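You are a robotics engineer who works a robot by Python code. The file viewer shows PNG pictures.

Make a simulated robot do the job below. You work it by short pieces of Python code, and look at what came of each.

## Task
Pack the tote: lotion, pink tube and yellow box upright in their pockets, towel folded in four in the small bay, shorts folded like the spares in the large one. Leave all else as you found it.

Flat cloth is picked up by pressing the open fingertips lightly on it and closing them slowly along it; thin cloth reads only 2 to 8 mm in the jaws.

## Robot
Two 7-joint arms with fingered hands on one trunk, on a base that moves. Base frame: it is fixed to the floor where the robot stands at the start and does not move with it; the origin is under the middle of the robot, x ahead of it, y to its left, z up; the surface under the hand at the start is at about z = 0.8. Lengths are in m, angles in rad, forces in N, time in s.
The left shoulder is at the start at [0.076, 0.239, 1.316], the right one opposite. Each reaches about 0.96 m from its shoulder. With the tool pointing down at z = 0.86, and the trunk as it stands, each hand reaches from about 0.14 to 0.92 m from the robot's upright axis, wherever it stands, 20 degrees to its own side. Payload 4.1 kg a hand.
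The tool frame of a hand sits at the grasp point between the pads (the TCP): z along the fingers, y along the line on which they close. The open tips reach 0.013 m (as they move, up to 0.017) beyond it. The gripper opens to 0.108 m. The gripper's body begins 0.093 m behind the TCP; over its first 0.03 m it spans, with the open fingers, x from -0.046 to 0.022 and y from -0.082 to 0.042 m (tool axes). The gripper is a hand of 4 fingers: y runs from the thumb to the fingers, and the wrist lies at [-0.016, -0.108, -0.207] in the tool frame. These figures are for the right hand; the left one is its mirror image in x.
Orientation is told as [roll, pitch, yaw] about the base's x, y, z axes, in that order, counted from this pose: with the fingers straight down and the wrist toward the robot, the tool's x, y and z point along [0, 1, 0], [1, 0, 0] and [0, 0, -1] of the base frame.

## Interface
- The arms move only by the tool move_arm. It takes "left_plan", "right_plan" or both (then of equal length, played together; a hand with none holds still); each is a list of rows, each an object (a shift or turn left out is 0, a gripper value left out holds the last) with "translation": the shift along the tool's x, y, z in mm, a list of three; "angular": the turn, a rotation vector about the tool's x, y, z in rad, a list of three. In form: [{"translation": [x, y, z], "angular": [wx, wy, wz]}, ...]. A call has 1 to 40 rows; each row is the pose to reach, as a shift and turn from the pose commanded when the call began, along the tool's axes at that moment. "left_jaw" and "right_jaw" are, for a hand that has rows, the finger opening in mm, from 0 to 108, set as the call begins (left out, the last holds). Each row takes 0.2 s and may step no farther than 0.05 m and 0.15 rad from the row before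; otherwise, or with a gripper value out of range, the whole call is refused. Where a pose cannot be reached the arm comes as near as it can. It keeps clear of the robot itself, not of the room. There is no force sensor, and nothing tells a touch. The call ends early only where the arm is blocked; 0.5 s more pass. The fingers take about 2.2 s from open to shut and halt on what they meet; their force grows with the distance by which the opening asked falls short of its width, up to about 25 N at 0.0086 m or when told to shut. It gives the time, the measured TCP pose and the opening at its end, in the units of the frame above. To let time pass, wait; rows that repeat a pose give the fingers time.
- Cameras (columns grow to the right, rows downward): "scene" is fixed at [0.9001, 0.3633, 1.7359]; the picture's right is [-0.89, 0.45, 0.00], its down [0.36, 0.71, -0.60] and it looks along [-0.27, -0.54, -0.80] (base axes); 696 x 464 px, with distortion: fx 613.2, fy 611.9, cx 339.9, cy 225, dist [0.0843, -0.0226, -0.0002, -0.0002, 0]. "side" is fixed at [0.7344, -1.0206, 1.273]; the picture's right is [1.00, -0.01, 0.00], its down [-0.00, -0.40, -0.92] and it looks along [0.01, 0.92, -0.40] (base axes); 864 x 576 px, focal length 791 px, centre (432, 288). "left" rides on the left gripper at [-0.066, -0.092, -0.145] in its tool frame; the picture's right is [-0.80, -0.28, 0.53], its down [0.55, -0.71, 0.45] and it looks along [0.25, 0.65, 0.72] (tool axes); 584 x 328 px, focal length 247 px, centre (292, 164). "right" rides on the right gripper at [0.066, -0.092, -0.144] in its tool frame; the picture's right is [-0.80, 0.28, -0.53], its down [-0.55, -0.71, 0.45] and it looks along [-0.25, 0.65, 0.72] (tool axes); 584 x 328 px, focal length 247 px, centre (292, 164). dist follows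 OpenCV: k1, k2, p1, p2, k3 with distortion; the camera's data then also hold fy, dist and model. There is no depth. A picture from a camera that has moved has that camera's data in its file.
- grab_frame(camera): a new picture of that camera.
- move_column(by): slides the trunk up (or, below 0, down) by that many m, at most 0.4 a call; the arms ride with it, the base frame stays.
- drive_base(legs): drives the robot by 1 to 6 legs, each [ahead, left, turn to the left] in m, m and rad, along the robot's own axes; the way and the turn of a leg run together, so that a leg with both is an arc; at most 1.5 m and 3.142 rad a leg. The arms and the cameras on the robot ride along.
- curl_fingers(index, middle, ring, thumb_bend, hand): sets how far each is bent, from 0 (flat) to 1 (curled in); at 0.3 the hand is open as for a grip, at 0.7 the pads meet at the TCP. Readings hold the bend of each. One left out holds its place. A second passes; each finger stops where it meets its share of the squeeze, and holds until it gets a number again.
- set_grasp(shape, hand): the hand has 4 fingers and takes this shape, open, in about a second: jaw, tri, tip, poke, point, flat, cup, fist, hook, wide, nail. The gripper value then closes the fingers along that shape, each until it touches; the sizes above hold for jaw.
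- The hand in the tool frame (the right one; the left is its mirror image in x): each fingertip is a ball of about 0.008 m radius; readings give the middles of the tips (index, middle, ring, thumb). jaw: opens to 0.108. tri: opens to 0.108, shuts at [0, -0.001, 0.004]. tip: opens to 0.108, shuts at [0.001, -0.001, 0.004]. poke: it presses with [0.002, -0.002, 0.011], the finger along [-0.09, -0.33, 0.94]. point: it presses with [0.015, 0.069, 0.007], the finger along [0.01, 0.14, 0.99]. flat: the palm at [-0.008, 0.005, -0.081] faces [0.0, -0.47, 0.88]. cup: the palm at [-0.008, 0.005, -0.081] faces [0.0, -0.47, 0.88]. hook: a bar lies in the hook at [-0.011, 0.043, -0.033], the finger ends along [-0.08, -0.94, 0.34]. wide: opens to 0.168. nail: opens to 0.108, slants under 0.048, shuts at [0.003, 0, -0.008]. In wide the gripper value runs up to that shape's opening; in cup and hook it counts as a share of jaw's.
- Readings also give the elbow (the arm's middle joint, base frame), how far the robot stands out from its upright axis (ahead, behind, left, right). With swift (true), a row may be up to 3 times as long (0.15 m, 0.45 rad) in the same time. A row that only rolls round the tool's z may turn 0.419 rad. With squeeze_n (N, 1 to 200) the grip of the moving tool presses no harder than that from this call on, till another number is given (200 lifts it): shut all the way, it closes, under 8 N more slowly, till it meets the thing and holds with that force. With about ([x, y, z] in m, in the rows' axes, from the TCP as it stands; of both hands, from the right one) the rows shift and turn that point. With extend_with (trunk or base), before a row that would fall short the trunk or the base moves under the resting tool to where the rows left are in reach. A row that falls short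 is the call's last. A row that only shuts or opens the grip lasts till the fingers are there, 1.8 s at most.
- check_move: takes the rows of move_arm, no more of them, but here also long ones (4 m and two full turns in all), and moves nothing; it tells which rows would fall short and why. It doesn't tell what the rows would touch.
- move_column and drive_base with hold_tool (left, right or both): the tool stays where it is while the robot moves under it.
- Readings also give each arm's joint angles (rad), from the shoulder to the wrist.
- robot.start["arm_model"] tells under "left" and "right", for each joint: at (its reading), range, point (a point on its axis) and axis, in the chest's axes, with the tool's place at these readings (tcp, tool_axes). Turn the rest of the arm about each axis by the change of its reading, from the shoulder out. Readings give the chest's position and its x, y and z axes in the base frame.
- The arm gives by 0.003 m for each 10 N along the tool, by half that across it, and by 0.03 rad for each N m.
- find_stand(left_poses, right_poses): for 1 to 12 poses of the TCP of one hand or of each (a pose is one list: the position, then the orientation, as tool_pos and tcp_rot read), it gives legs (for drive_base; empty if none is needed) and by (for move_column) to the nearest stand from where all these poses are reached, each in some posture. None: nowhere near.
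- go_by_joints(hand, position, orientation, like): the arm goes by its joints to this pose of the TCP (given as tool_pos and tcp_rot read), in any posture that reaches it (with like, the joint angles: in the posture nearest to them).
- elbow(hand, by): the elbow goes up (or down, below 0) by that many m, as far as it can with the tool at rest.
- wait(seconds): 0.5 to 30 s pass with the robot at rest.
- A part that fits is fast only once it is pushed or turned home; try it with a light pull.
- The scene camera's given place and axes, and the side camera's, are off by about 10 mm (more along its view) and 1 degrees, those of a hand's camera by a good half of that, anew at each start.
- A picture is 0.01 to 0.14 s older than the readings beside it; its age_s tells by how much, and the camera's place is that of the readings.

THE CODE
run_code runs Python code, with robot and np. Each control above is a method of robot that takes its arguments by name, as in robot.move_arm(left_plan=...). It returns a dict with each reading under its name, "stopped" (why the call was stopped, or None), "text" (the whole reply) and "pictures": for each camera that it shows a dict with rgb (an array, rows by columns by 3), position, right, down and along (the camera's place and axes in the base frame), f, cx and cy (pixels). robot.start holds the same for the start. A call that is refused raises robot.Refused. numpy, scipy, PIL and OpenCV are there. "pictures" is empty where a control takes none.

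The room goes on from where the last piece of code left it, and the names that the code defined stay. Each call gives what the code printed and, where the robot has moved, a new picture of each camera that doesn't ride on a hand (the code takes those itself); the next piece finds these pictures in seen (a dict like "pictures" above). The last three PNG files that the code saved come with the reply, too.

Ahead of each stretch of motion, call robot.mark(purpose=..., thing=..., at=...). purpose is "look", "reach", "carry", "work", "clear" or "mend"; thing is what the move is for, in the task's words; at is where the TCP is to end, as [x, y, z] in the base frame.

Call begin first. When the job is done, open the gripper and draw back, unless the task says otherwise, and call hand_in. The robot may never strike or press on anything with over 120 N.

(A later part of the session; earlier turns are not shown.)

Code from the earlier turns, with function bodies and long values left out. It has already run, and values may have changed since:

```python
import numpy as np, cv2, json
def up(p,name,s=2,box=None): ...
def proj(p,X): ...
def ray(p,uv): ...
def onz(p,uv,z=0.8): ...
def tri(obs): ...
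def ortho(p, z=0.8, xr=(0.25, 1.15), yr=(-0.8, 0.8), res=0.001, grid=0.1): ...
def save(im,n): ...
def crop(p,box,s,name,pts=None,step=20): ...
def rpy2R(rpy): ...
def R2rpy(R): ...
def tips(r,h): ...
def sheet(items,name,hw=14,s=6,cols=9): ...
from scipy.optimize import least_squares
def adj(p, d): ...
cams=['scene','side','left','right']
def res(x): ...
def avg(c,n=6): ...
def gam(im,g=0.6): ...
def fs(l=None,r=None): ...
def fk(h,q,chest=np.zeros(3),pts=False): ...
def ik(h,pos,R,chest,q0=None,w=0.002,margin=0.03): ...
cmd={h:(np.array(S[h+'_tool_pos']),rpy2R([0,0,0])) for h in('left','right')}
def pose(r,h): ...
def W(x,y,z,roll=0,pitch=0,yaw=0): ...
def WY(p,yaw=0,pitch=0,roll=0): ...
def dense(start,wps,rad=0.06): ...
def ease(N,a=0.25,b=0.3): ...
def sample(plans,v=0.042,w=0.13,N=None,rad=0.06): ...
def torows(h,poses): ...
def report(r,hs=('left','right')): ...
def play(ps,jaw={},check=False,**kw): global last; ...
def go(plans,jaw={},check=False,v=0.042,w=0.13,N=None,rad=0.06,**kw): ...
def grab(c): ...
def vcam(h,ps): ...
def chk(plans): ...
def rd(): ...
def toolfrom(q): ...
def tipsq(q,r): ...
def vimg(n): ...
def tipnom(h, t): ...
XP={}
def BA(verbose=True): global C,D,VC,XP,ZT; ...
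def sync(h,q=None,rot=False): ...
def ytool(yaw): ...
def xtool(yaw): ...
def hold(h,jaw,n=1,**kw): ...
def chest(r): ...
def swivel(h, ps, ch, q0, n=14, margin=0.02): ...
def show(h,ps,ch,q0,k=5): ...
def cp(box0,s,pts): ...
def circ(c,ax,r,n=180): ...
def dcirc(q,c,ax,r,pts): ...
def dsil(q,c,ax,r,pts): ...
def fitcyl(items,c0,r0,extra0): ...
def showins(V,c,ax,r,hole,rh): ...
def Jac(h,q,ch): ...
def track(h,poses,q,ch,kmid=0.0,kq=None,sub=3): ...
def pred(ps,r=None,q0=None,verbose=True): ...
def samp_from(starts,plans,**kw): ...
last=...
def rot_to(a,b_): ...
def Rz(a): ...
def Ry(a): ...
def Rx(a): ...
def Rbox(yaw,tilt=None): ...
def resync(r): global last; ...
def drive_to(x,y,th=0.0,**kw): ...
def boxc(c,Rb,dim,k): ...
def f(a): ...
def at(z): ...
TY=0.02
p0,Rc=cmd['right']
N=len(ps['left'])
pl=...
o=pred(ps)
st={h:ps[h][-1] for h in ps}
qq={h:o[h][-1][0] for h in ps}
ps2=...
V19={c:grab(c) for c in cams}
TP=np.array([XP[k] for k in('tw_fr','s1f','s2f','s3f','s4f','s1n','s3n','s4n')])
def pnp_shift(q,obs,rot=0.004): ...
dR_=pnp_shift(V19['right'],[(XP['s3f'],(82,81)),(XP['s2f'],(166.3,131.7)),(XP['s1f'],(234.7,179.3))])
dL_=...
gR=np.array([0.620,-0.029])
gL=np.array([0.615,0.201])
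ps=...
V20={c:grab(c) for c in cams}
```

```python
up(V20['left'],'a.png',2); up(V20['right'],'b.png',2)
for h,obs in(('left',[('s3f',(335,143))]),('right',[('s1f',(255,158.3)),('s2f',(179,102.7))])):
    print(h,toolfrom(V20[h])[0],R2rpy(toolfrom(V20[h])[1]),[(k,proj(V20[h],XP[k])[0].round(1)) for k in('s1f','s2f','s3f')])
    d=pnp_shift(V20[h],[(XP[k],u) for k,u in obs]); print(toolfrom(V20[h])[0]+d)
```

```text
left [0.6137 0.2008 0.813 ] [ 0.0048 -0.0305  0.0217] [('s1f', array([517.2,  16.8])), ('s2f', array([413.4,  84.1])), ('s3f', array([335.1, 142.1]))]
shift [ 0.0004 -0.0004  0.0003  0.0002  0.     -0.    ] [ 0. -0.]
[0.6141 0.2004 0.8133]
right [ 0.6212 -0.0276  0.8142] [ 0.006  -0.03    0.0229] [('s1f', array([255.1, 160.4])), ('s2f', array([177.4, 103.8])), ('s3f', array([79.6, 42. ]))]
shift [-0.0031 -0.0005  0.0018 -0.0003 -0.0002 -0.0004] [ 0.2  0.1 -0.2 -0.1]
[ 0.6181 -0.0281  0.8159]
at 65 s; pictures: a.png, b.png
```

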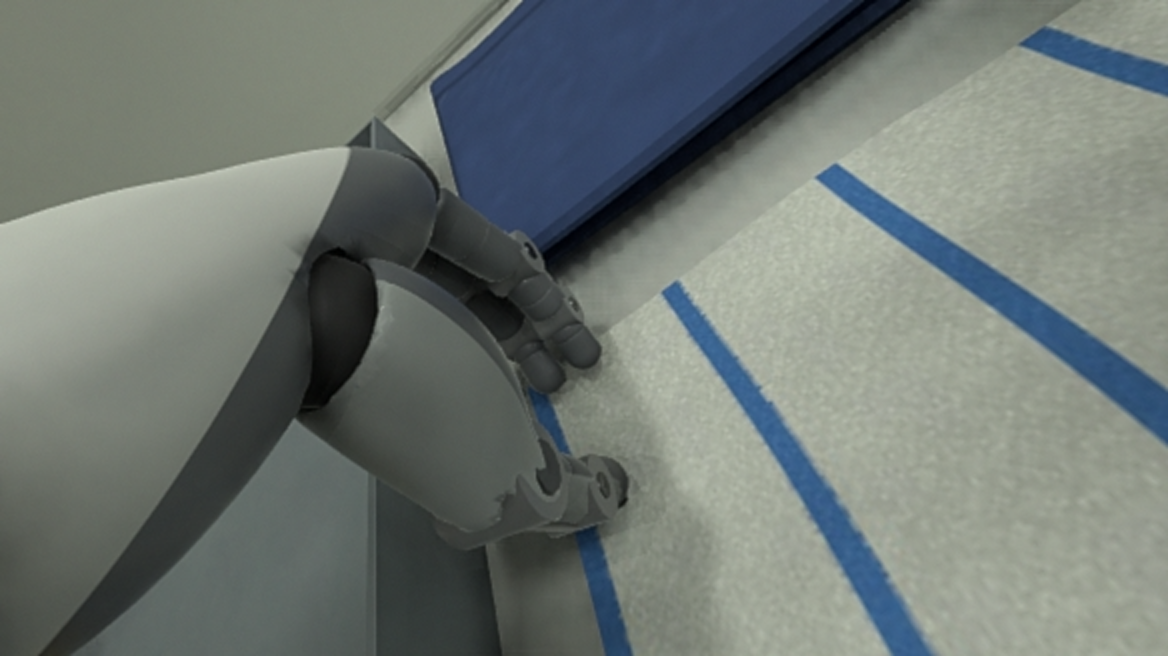

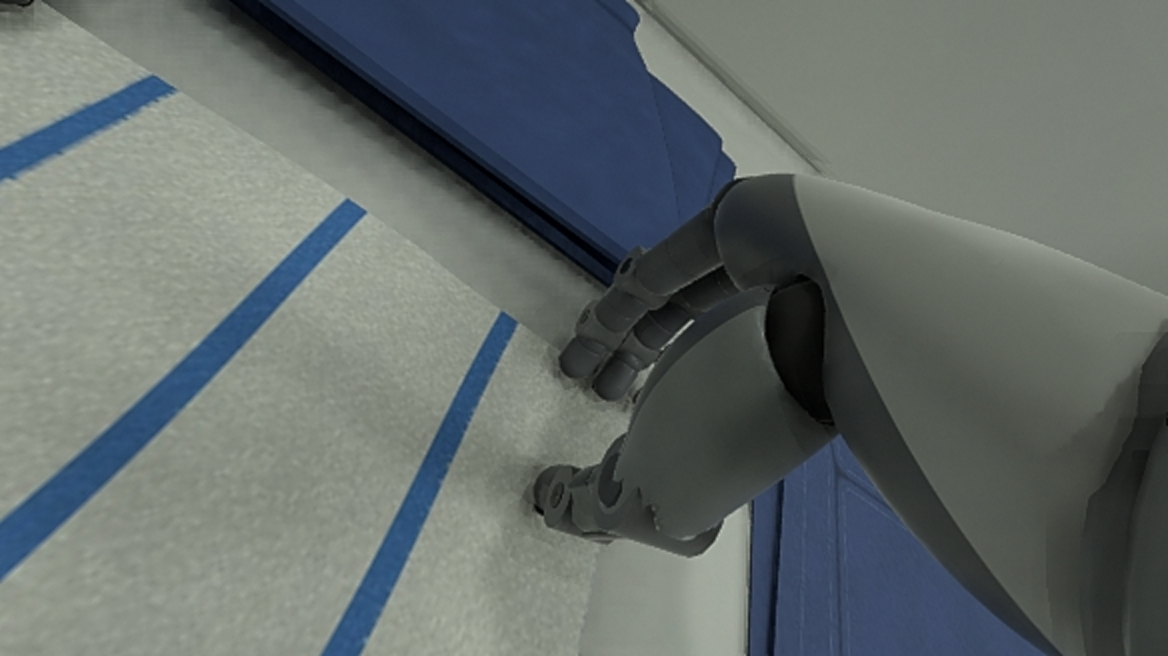

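```python
robot.mark(purpose='work',thing='towel',at=[0.62,-0.029,0.812])
hold(['left','right'],0,squeeze_n=7.5)
for h in('left','right'): print(last[h+'_fingertips'])
V21={c:grab(c) for c in cams}
crop(V21['left'],(200,100,420,290),4,'a.png');crop(V21['right'],(160,100,380,290),4,'b.png')
crop(V21['side'],(280,200,420,330),7,'c.png')
```

```text
t 66.1 stopped None base [-0.037, 0.022, -0.008] chest [-0.0356, 0.02, 1.3141]
left [0.6139 0.2016 0.8136] [0.003, -0.028, 0.017] err mm [-1.1  0.6  3.1] rot err [ 0.003  0.002 -0.003] w 0.0238 elbow [0.2043, 0.3775, 0.9878] q [0.367, 0.4, -0.648, 1.618, 0.056, -1.171, 0.829]
right [ 0.6205 -0.0269  0.8135] [0.006, -0.03, 0.025] err mm [0.5 2.1 3. ] rot err [0.006 0.    0.005] w 0.0259 elbow [0.3016, -0.3191, 1.0517] q [0.712, 0.412, -1.187, 1.501, 0.157, -1.162, 1.321]
[[-0.0091, 0.0189, 0.0033], [0.0094, 0.0181, 0.0039], [0.0269, 0.018, 0.0006], [0.0024, -0.0238, 0.0034]]
[[0.0079, 0.0169, 0.0053], [-0.0087, 0.018, 0.0037], [-0.0274, 0.017, 0.0002], [-0.0023, -0.0257, 0.0025]]
at 67 s; pictures: scene, side, a.png, b.png, c.png
```

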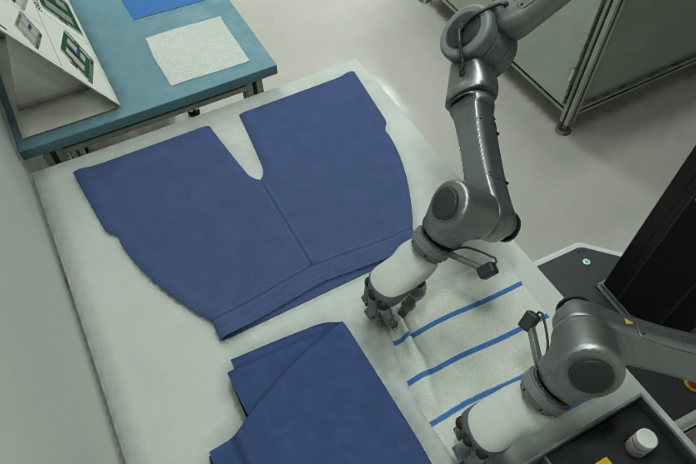

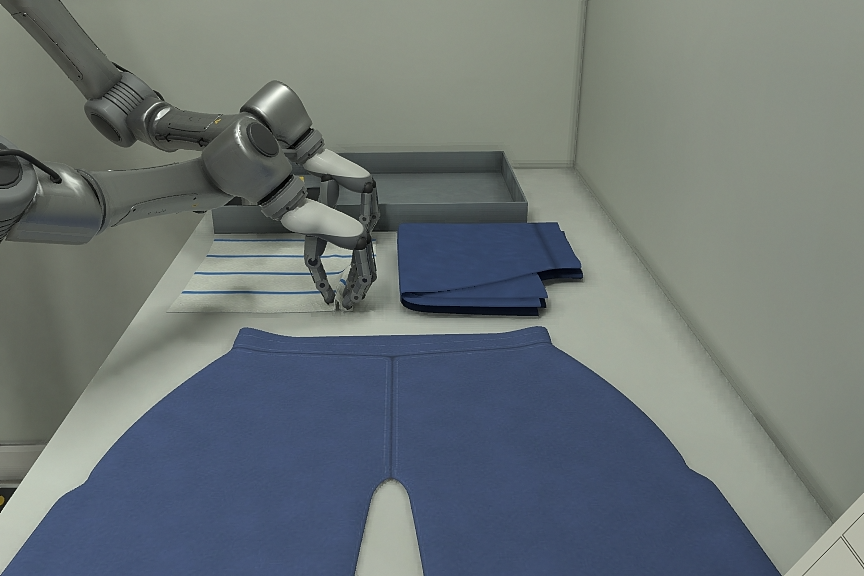

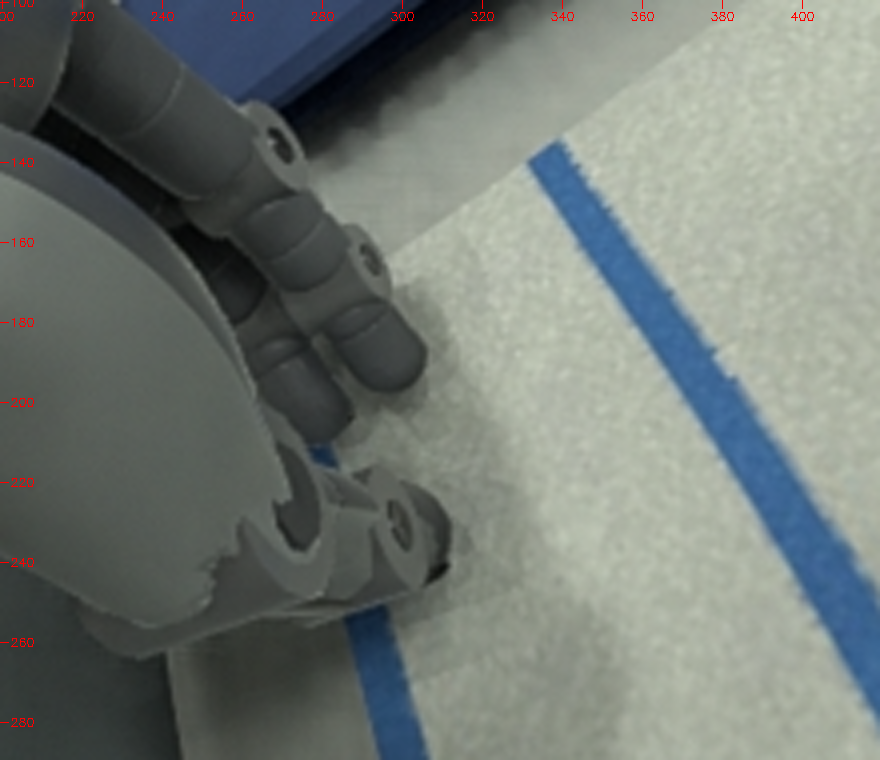

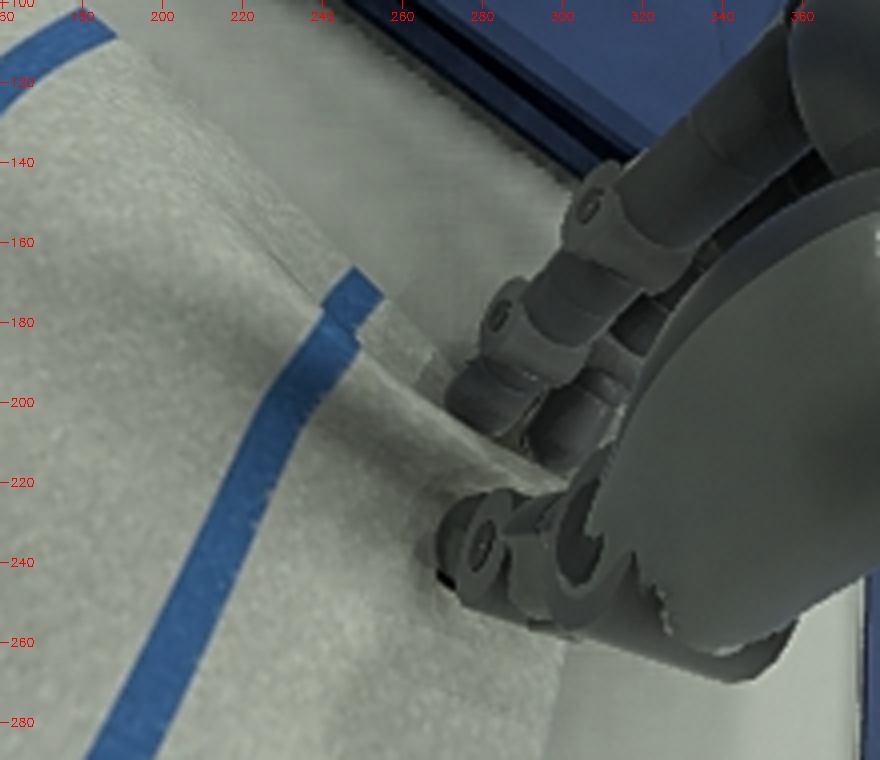

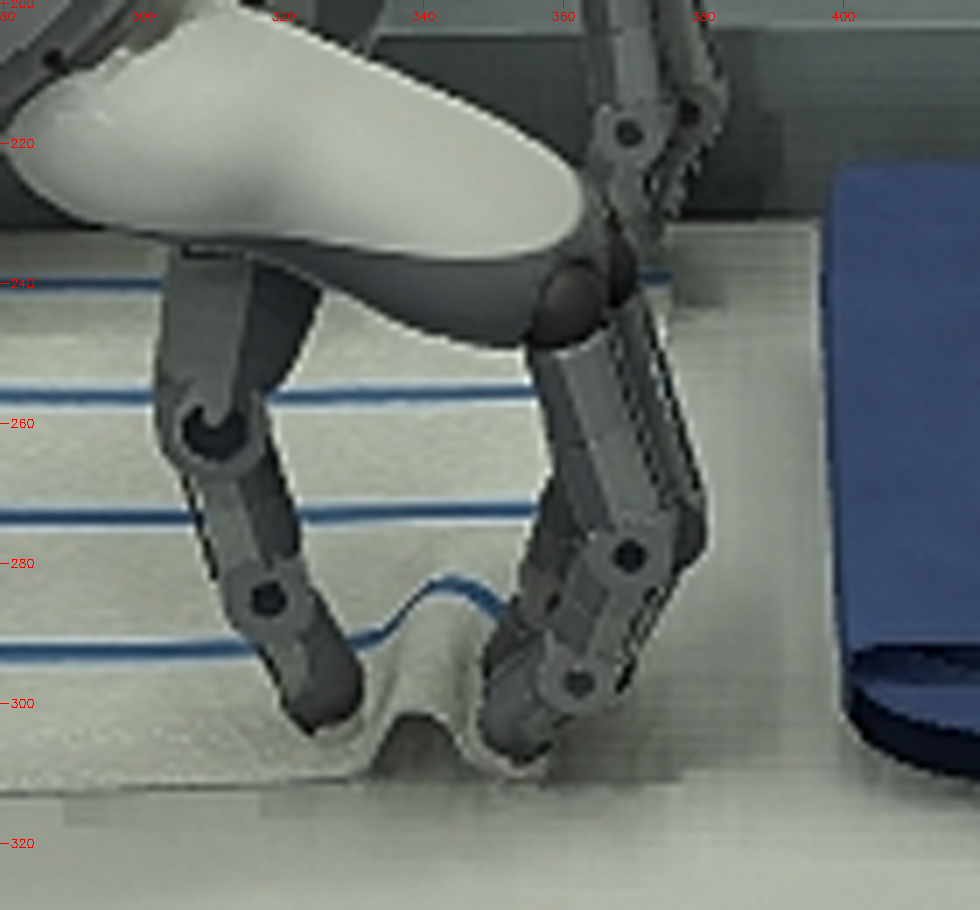

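```python
V22={c:grab(c) for c in cams}
crop(V22['left'],(200,100,420,290),4,'a.png');crop(V22['right'],(160,100,380,290),4,'b.png')
crop(V22['side'],(280,200,420,330),7,'c.png')
r=robot.check_move(left_plan=[{'translation':[0,0,0]}],right_plan=[{'translation':[0,0,0]}]); print(r['text'])
```

```text
every row is in reach
left fingertips at the last pose, as now bent (base frame): [[0.617, 0.192, 0.806], [0.613, 0.211, 0.806], [0.614, 0.228, 0.809], [0.609, 0.2, 0.806]]
right fingertips at the last pose, as now bent (base frame): [[0.622, -0.019, 0.804], [0.623, -0.037, 0.804], [0.624, -0.054, 0.807], [0.609, -0.027, 0.805]]
at 68 s; pictures: scene, side, a.png, b.png, c.png
```

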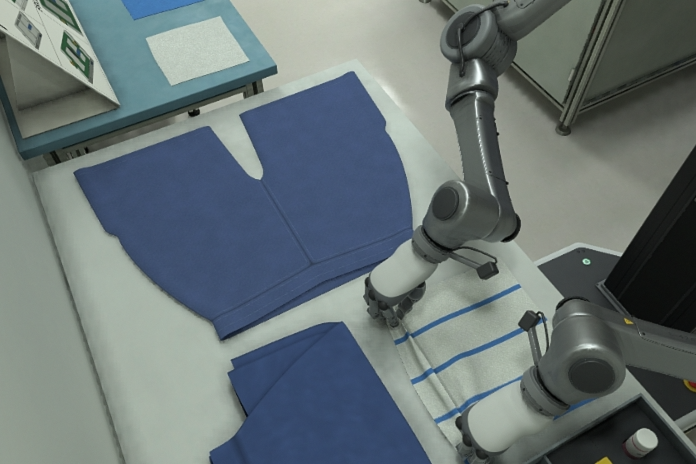

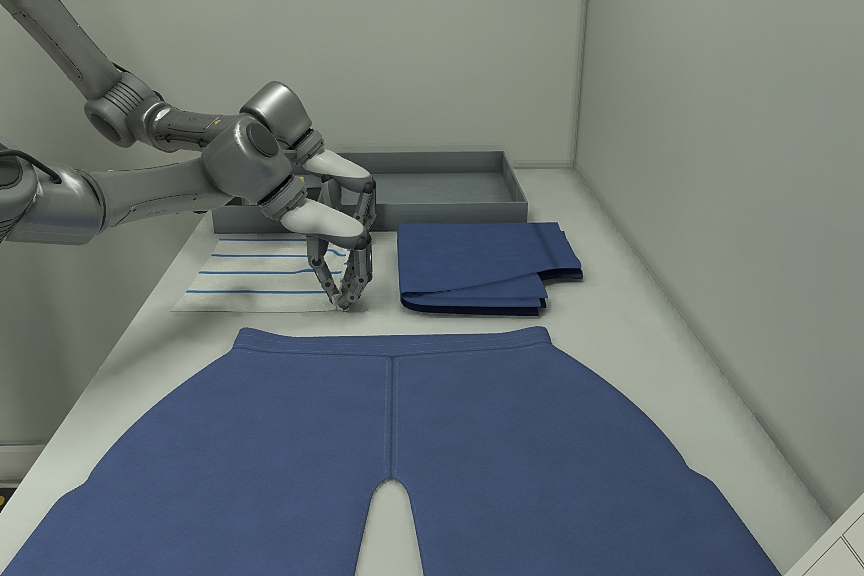

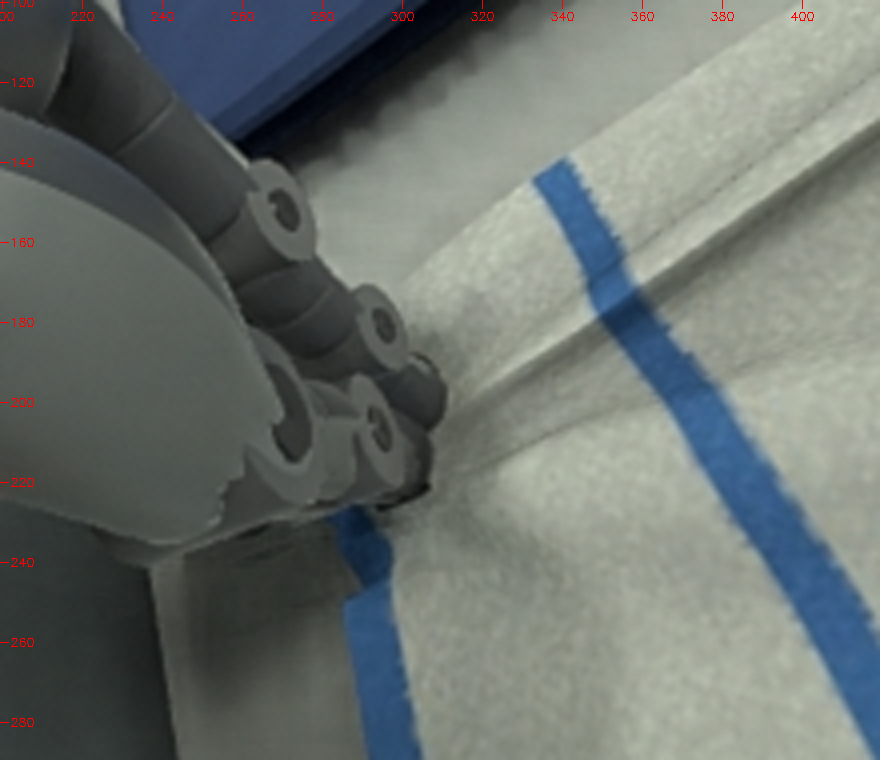

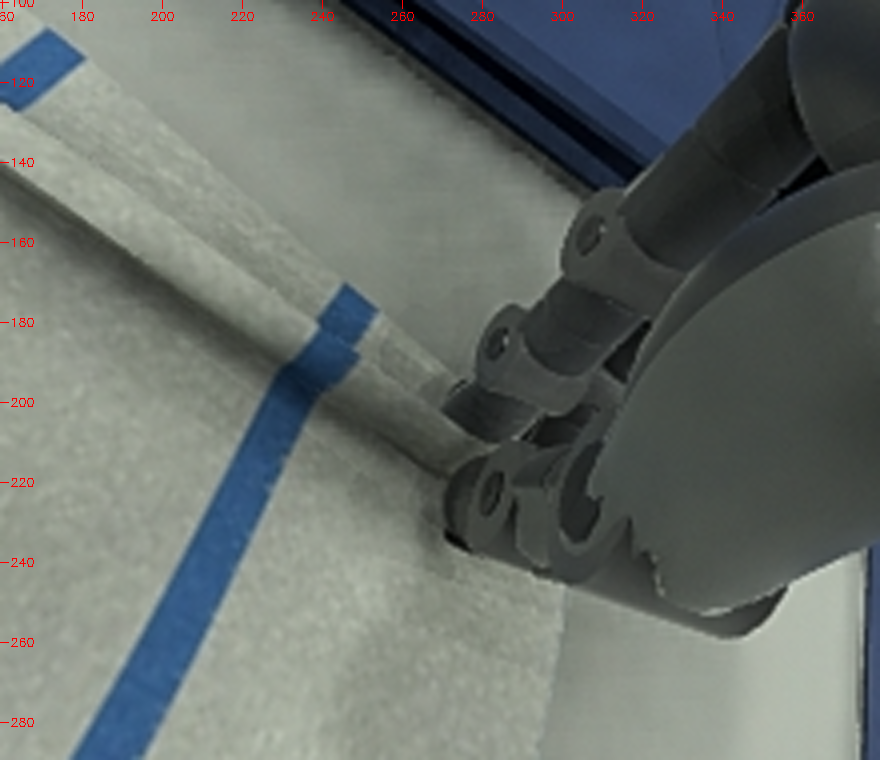

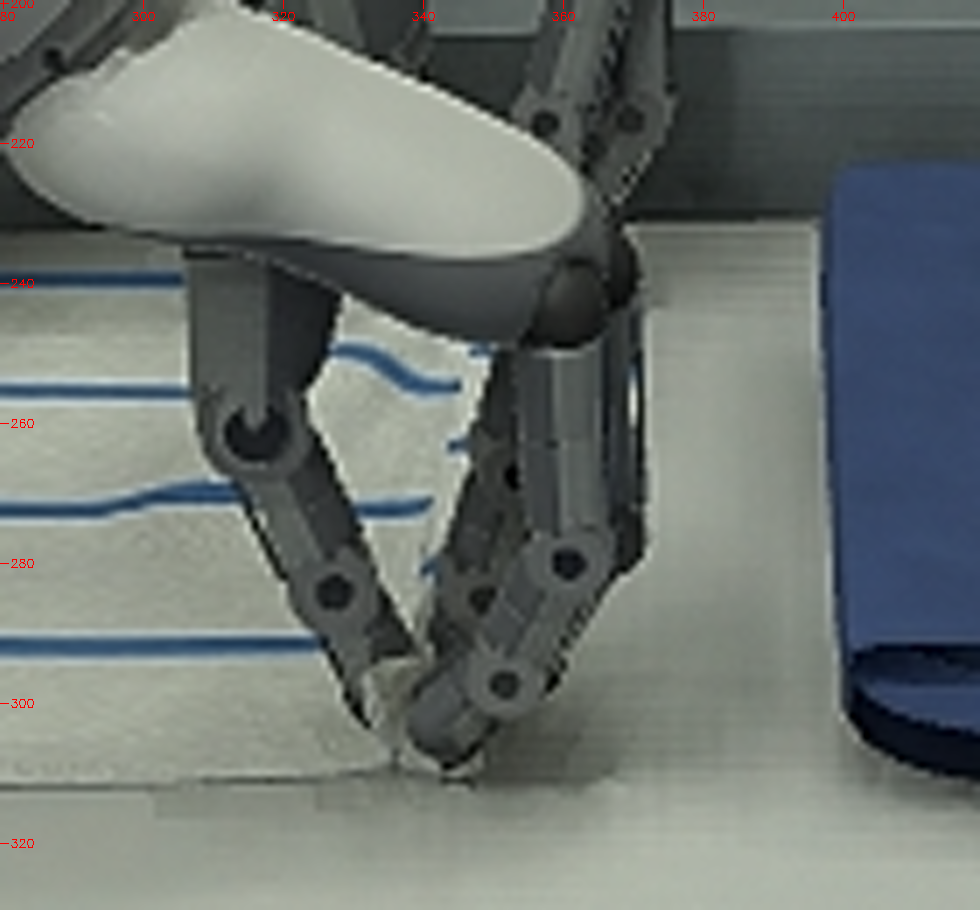

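```python
robot.mark(purpose='work',thing='towel',at=[0.45,-0.029,0.825])
ps={h:[WY([g_[0]-dx,g_[1],z],TY,pt) for dx,z,pt in ((0,0.815,-0.03),(0.002,0.825,-0.04),(0.006,0.838,-0.07),(0.011,0.848,-0.1))] for h,g_ in(('left',gL),('right',gR))}
play(ps,jaw={'left':0,'right':0},squeeze_n=20)
for h in('left','right'): print(last[h+'_fingertips'])
V23={c:grab(c) for c in cams}
up(V23['left'],'a.png',2);up(V23['right'],'b.png',2)
crop(V23['side'],(160,170,420,330),5,'c.png')
```

```text
t 69.2 stopped None base [-0.0369, 0.022, -0.008] chest [-0.0311, 0.0198, 1.3153]
left [0.6034 0.2031 0.8474] [0.005, -0.104, 0.021] err mm [-0.6  2.1 -0.6] rot err [ 0.005 -0.004  0.002] w 0.0001 elbow [0.1888, 0.3861, 0.9858] q [0.319, 0.419, -0.637, 1.751, -0.019, -1.203, 0.848]
right [ 0.6117 -0.0282  0.8456] [0.007, -0.106, 0.023] err mm [ 2.7  0.8 -2.4] rot err [ 0.007 -0.006  0.004] w 0.0002 elbow [0.2976, -0.3326, 1.0566] q [0.693, 0.454, -1.189, 1.632, 0.068, -1.23, 1.367]
[[-0.0097, 0.0075, 0.0044], [0.0097, -0.0027, 0.0012], [0.0268, 0.0034, 0.0014], [-0.0022, -0.0032, 0.0026]]
[[0.0084, -0.0006, 0.0029], [-0.0111, -0.0007, 0.0047], [-0.0268, 0.0009, 0.0002], [0.0002, -0.0118, 0.003]]
at 70 s; pictures: scene, side, a.png, b.png, c.png
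```

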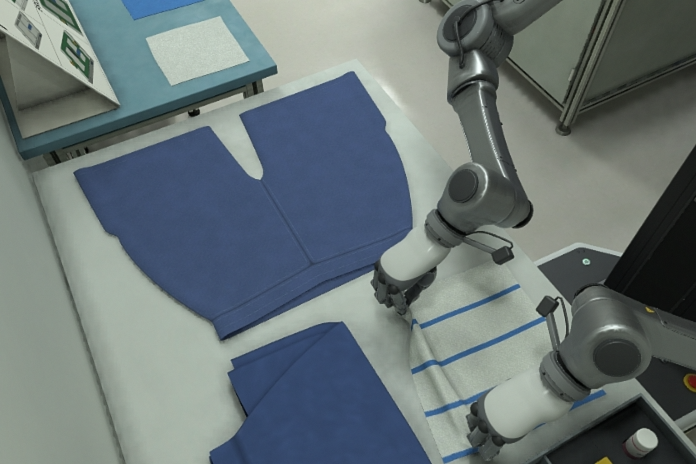

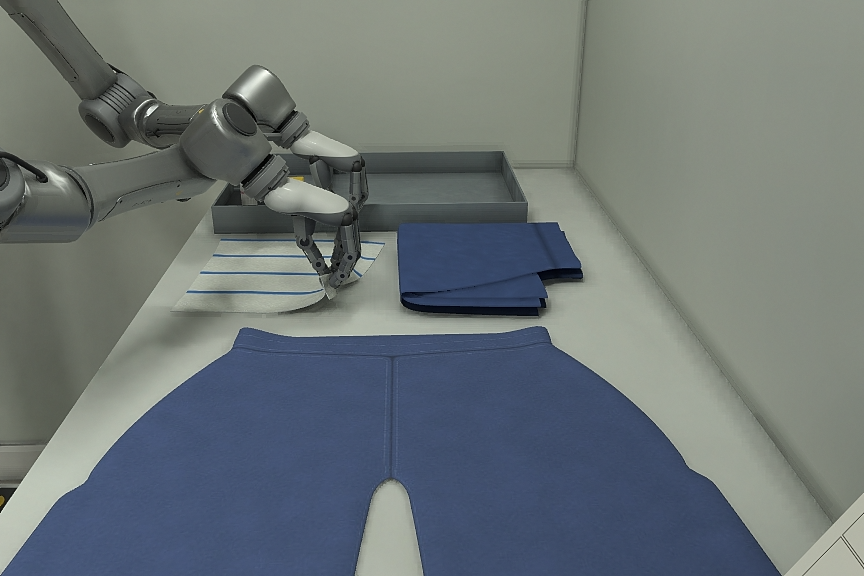

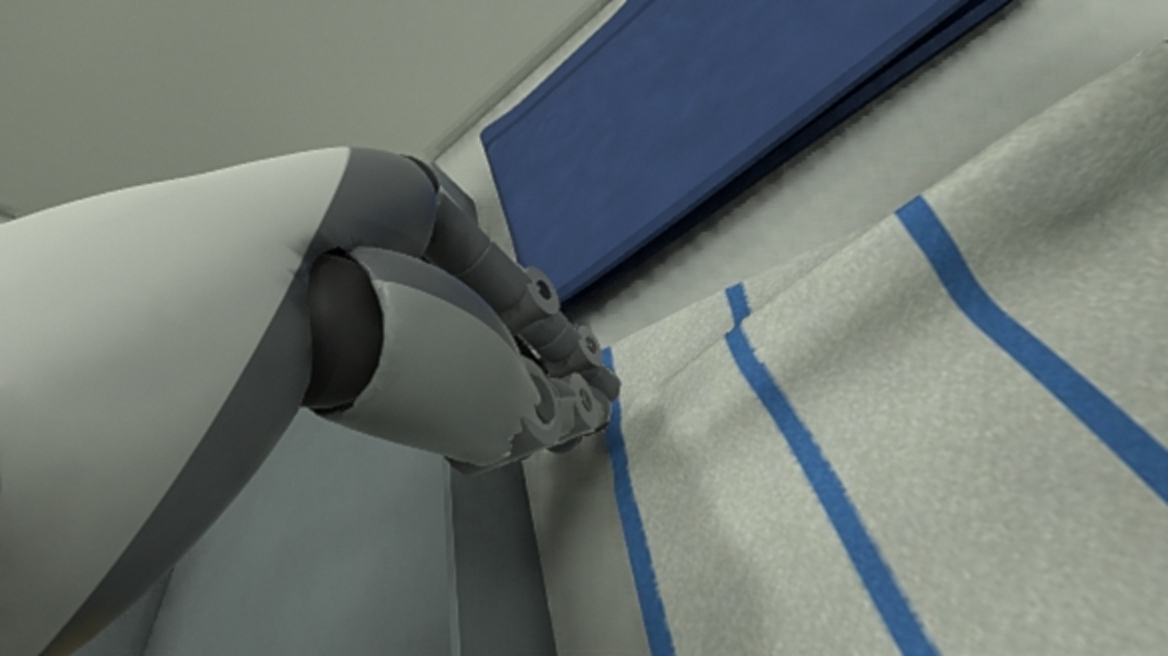

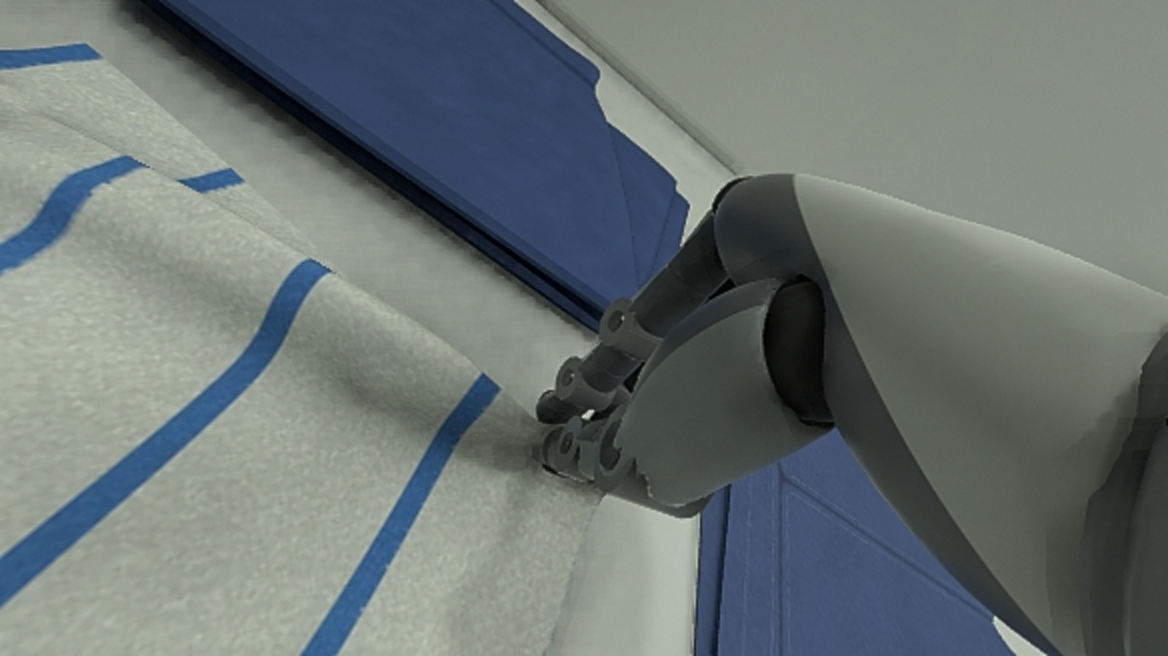

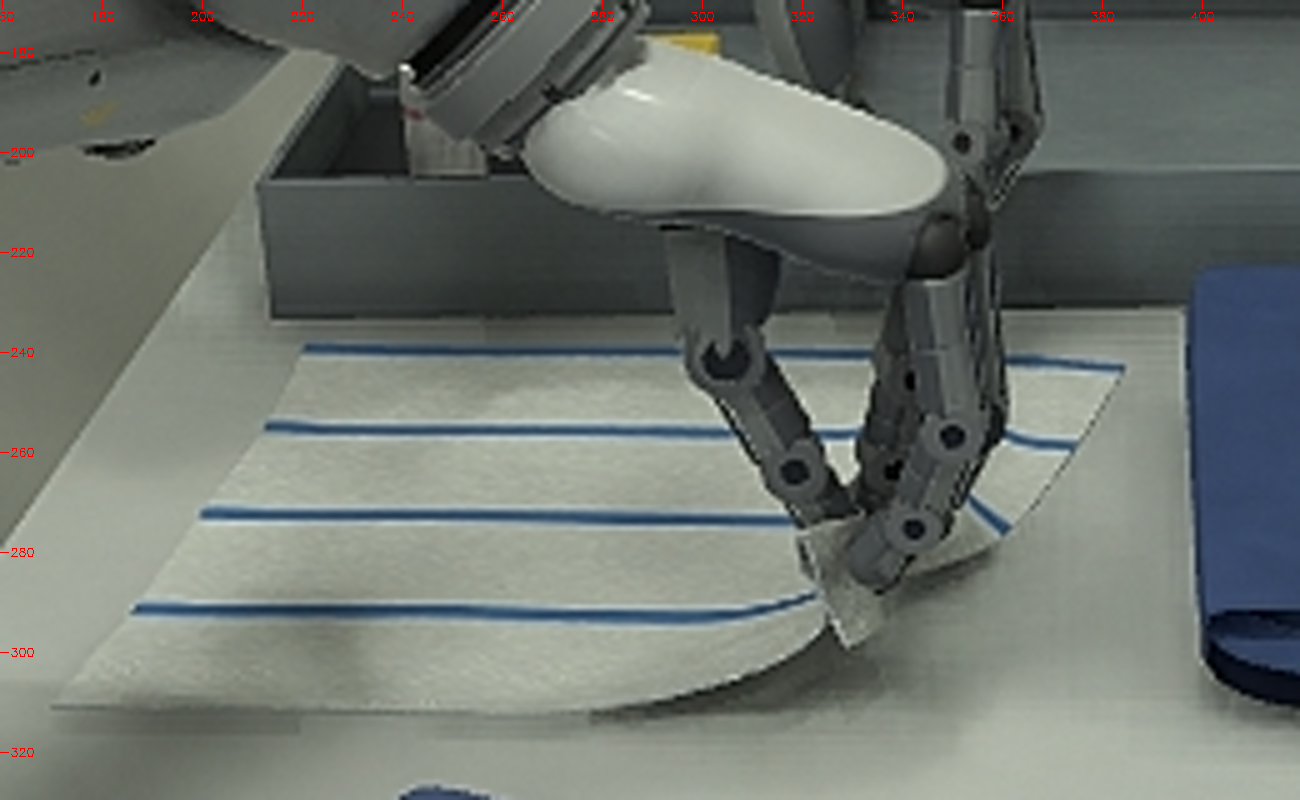

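```python
q=V23['left']
print('s4f',onz(q,(304,175),0.801),onz(V23['side'],(384.7,243.2),0.801),'s3f',onz(q,(367.3,142.5),0.801),tri([(q,(367.3,142.5)),(V23['side'],(374.7,259))]))
print('near',[onz(V23['side'],u,0.801) for u in[(220.3,239.3),(212.5,255),(200,272.5),(186,291.3),(170,311.3)]])
print('s4 line',[onz(q,u,0.801) for u in[(308,220),(315,260),(329,320)]])
save(ortho(q,0.801,xr=(0.45,0.75),yr=(0.0,0.3),res=0.0004,grid=0.05),'a.png')
save(ortho(V23['scene'],0.801,xr=(0.3,0.75),yr=(-0.15,0.3),res=0.0005,grid=0.05),'b.png')
print(toolfrom(q)[0],cmd['left'][0])
```

```text
s4f [0.6613 0.1989 0.801 ] [0.6659 0.2019 0.801 ] s3f [0.6515 0.1321 0.801 ] (array([0.6527, 0.1323, 0.8007]), [array([-0.7, -0.5]), array([-0.3,  0.3])])
near [array([0.3894, 0.2233, 0.801 ]), array([0.3935, 0.1527, 0.801 ]), array([0.3918, 0.0817, 0.801 ]), array([0.3893, 0.0131, 0.801 ]), array([ 0.3855, -0.0524,  0.801 ])]
s4 line [array([0.6138, 0.2097, 0.801 ]), array([0.5793, 0.2144, 0.801 ]), array([0.5388, 0.2173, 0.801 ])]
[0.6031 0.2016 0.8453] [0.604 0.201 0.848]
at 70 s; pictures: a.png, b.png
```

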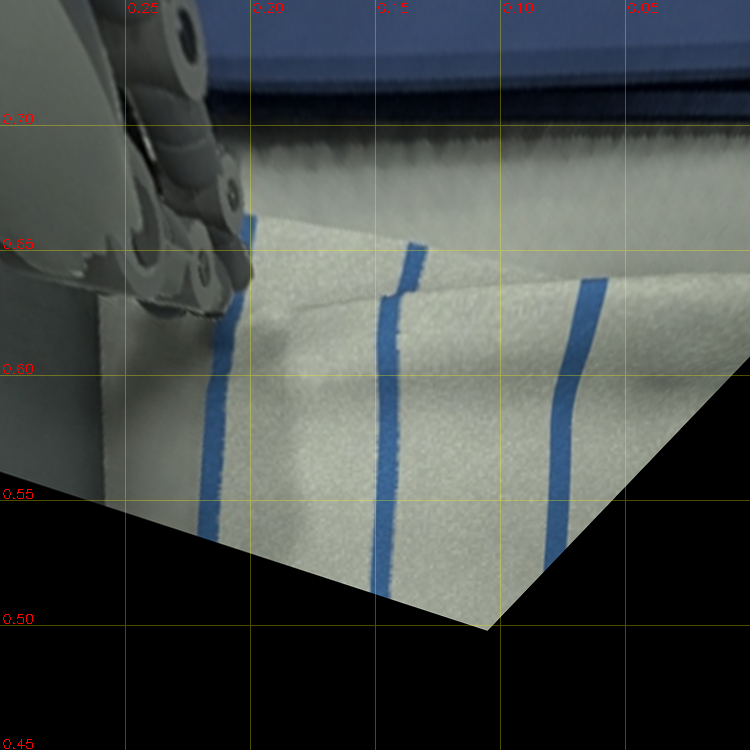

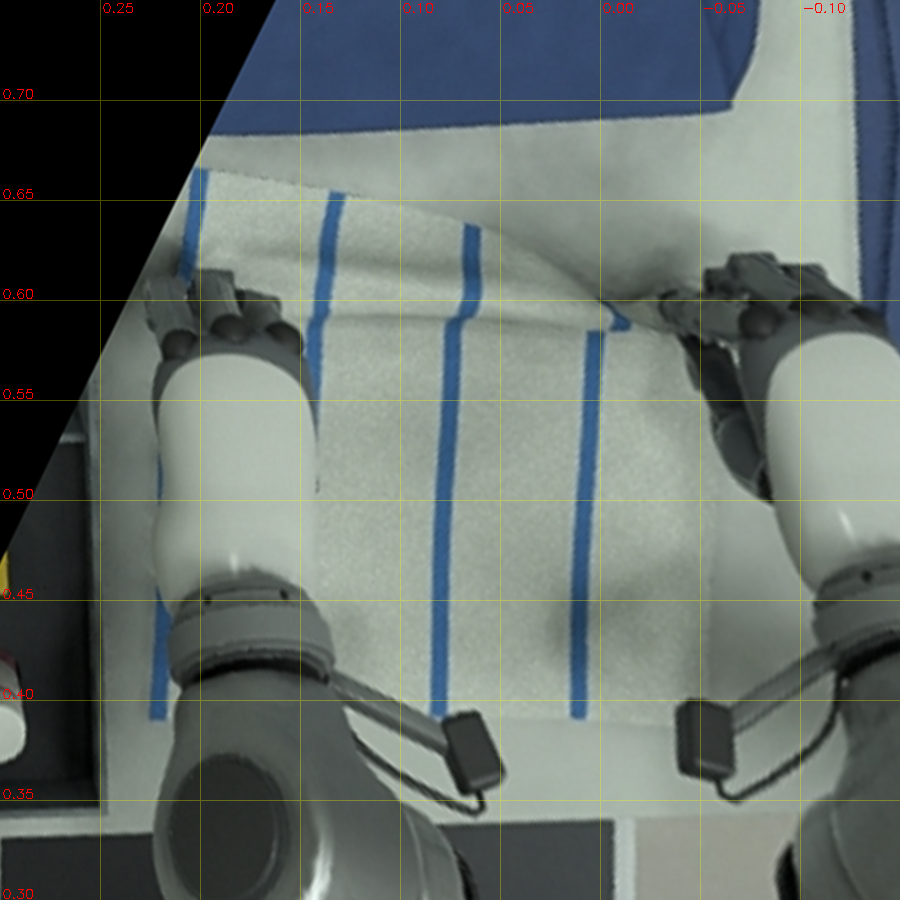

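```python
robot.mark(purpose='mend',thing='towel',at=[0.628,0.185,0.809])
sync('left',V23['left'],rot=True)
gL=np.array([0.628,0.185]); LY=-0.14
ps=sample({'left':[WY([*gL,0.84],LY,-0.01),WY([*gL,0.8075],LY,-0.01)]},N=8,rad=0.015)
play(ps,jaw={'left':38}); print(last['left_fingertips'],tips(last,'left'))
V24={c:grab(c) for c in ('left',)}
crop(V24['left'],(200,100,420,290),4,'a.png')
hold('left',0,n=8,squeeze_n=7.5); print(last['left_fingertips'])
V25={c:grab(c) for c in ('left','side')}
crop(V25['left'],(200,100,420,290),4,'b.png'); crop(V25['side'],(280,170,420,330),6,'c.png')
```

```text
t 72.4 stopped None base [-0.0369, 0.022, -0.008] chest [-0.0342, 0.0207, 1.3161]
left [0.6305 0.1842 0.8134] [0.001, -0.012, -0.143] err mm [ 2.5 -0.8  5.9] rot err [ 0.001 -0.002 -0.003] w 0.0396 elbow [0.2254, 0.3827, 1.0026] q [0.424, 0.419, -0.675, 1.571, 0.188, -1.091, 0.686]
[[-0.0076, 0.0254, 0.0044], [0.0094, 0.027, 0.004], [0.0275, 0.0261, 0.0], [0.0019, -0.0276, 0.0023]] [[0.6546 0.1731 0.8093]
 [0.6586 0.1897 0.8097]
 [0.6603 0.2077 0.8137]
 [0.6035 0.19   0.8108]]
t 74.5 stopped None base [-0.037, 0.022, -0.008] chest [-0.0339, 0.0214, 1.3154]
left [0.6315 0.1838 0.8136] [-0.001, -0.009, -0.146] err mm [ 3.5 -1.2  6.1] rot err [-0.001  0.001 -0.006] w 0.0 elbow [0.2264, 0.3805, 1.0021] q [0.428, 0.419, -0.675, 1.571, 0.195, -1.1, 0.684]
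[[-0.0087, 0.0033, 0.0054], [0.0088, 0.0024, 0.0051], [0.027, 0.0008, 0.0], [0.0009, -0.0126, 0.0047]]
at 75 s; pictures: scene, side, a.png, b.png, c.png
```

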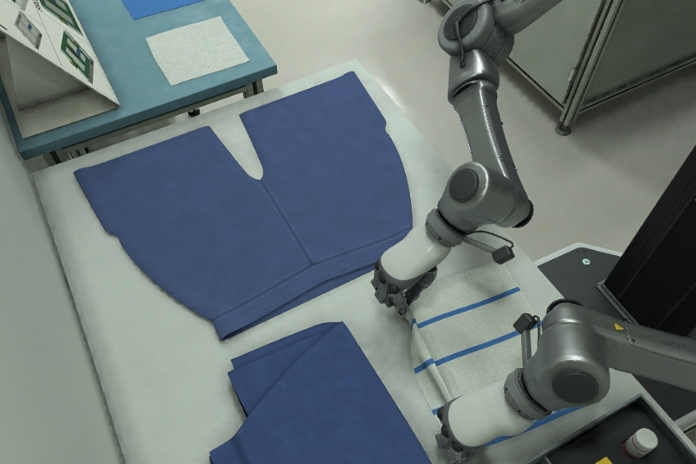

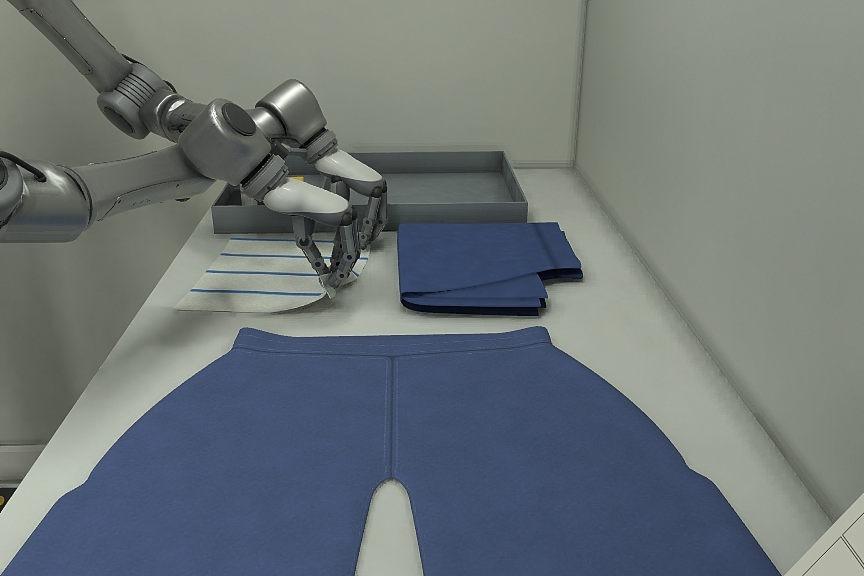

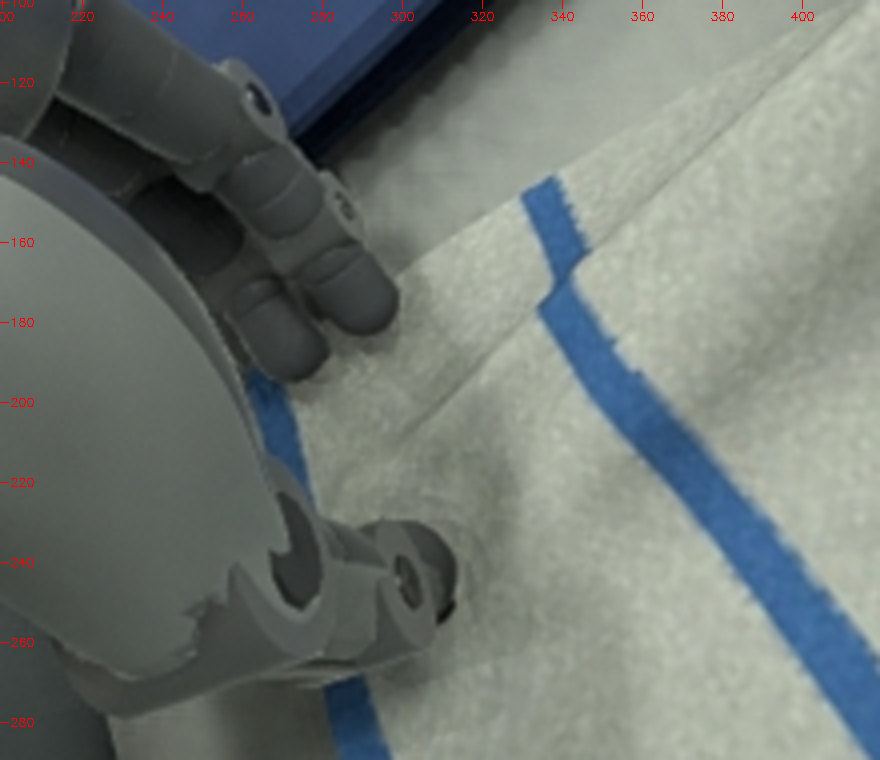

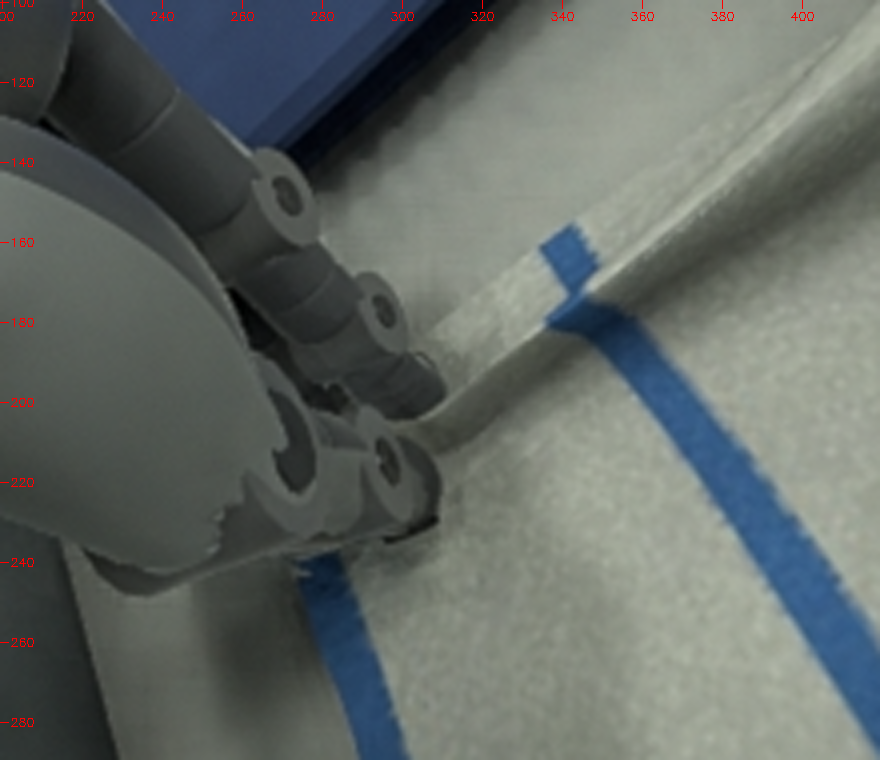

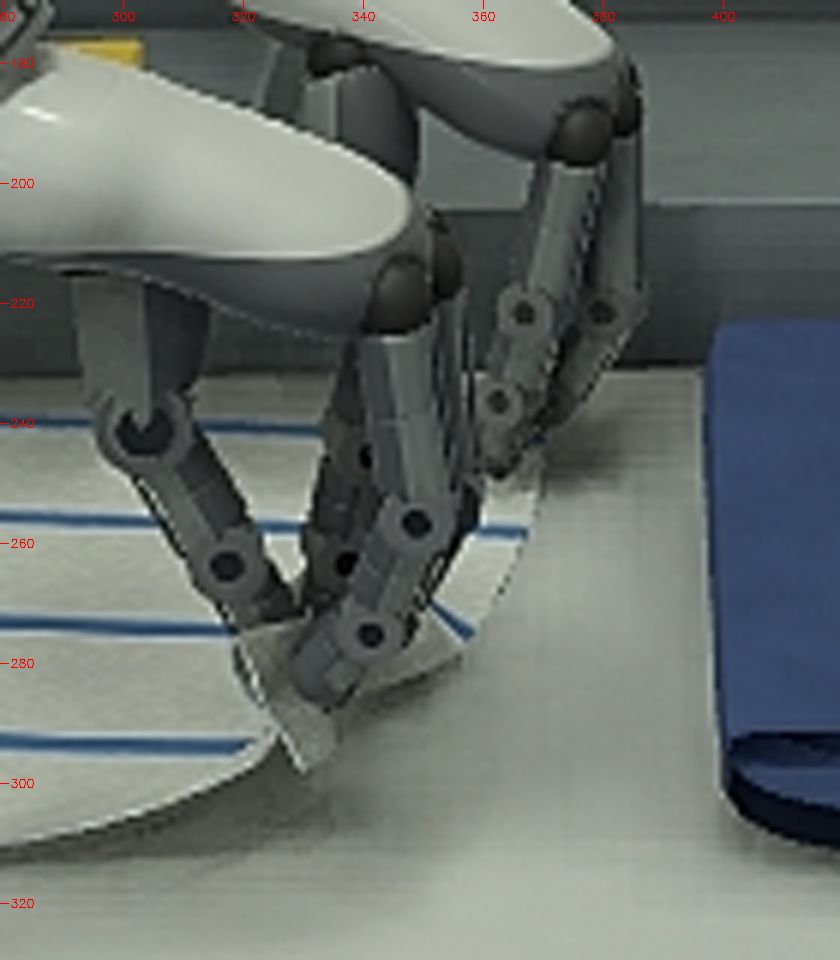

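```python
crop(V25['side'],(160,225,330,325),8,'a.png',step=10)
save(ortho(grab('scene'),0.801,xr=(0.3,0.75),yr=(-0.15,0.3),res=0.0005,grid=0.05),'b.png')
```

```text
at 75 s; pictures: a.png, b.png
```

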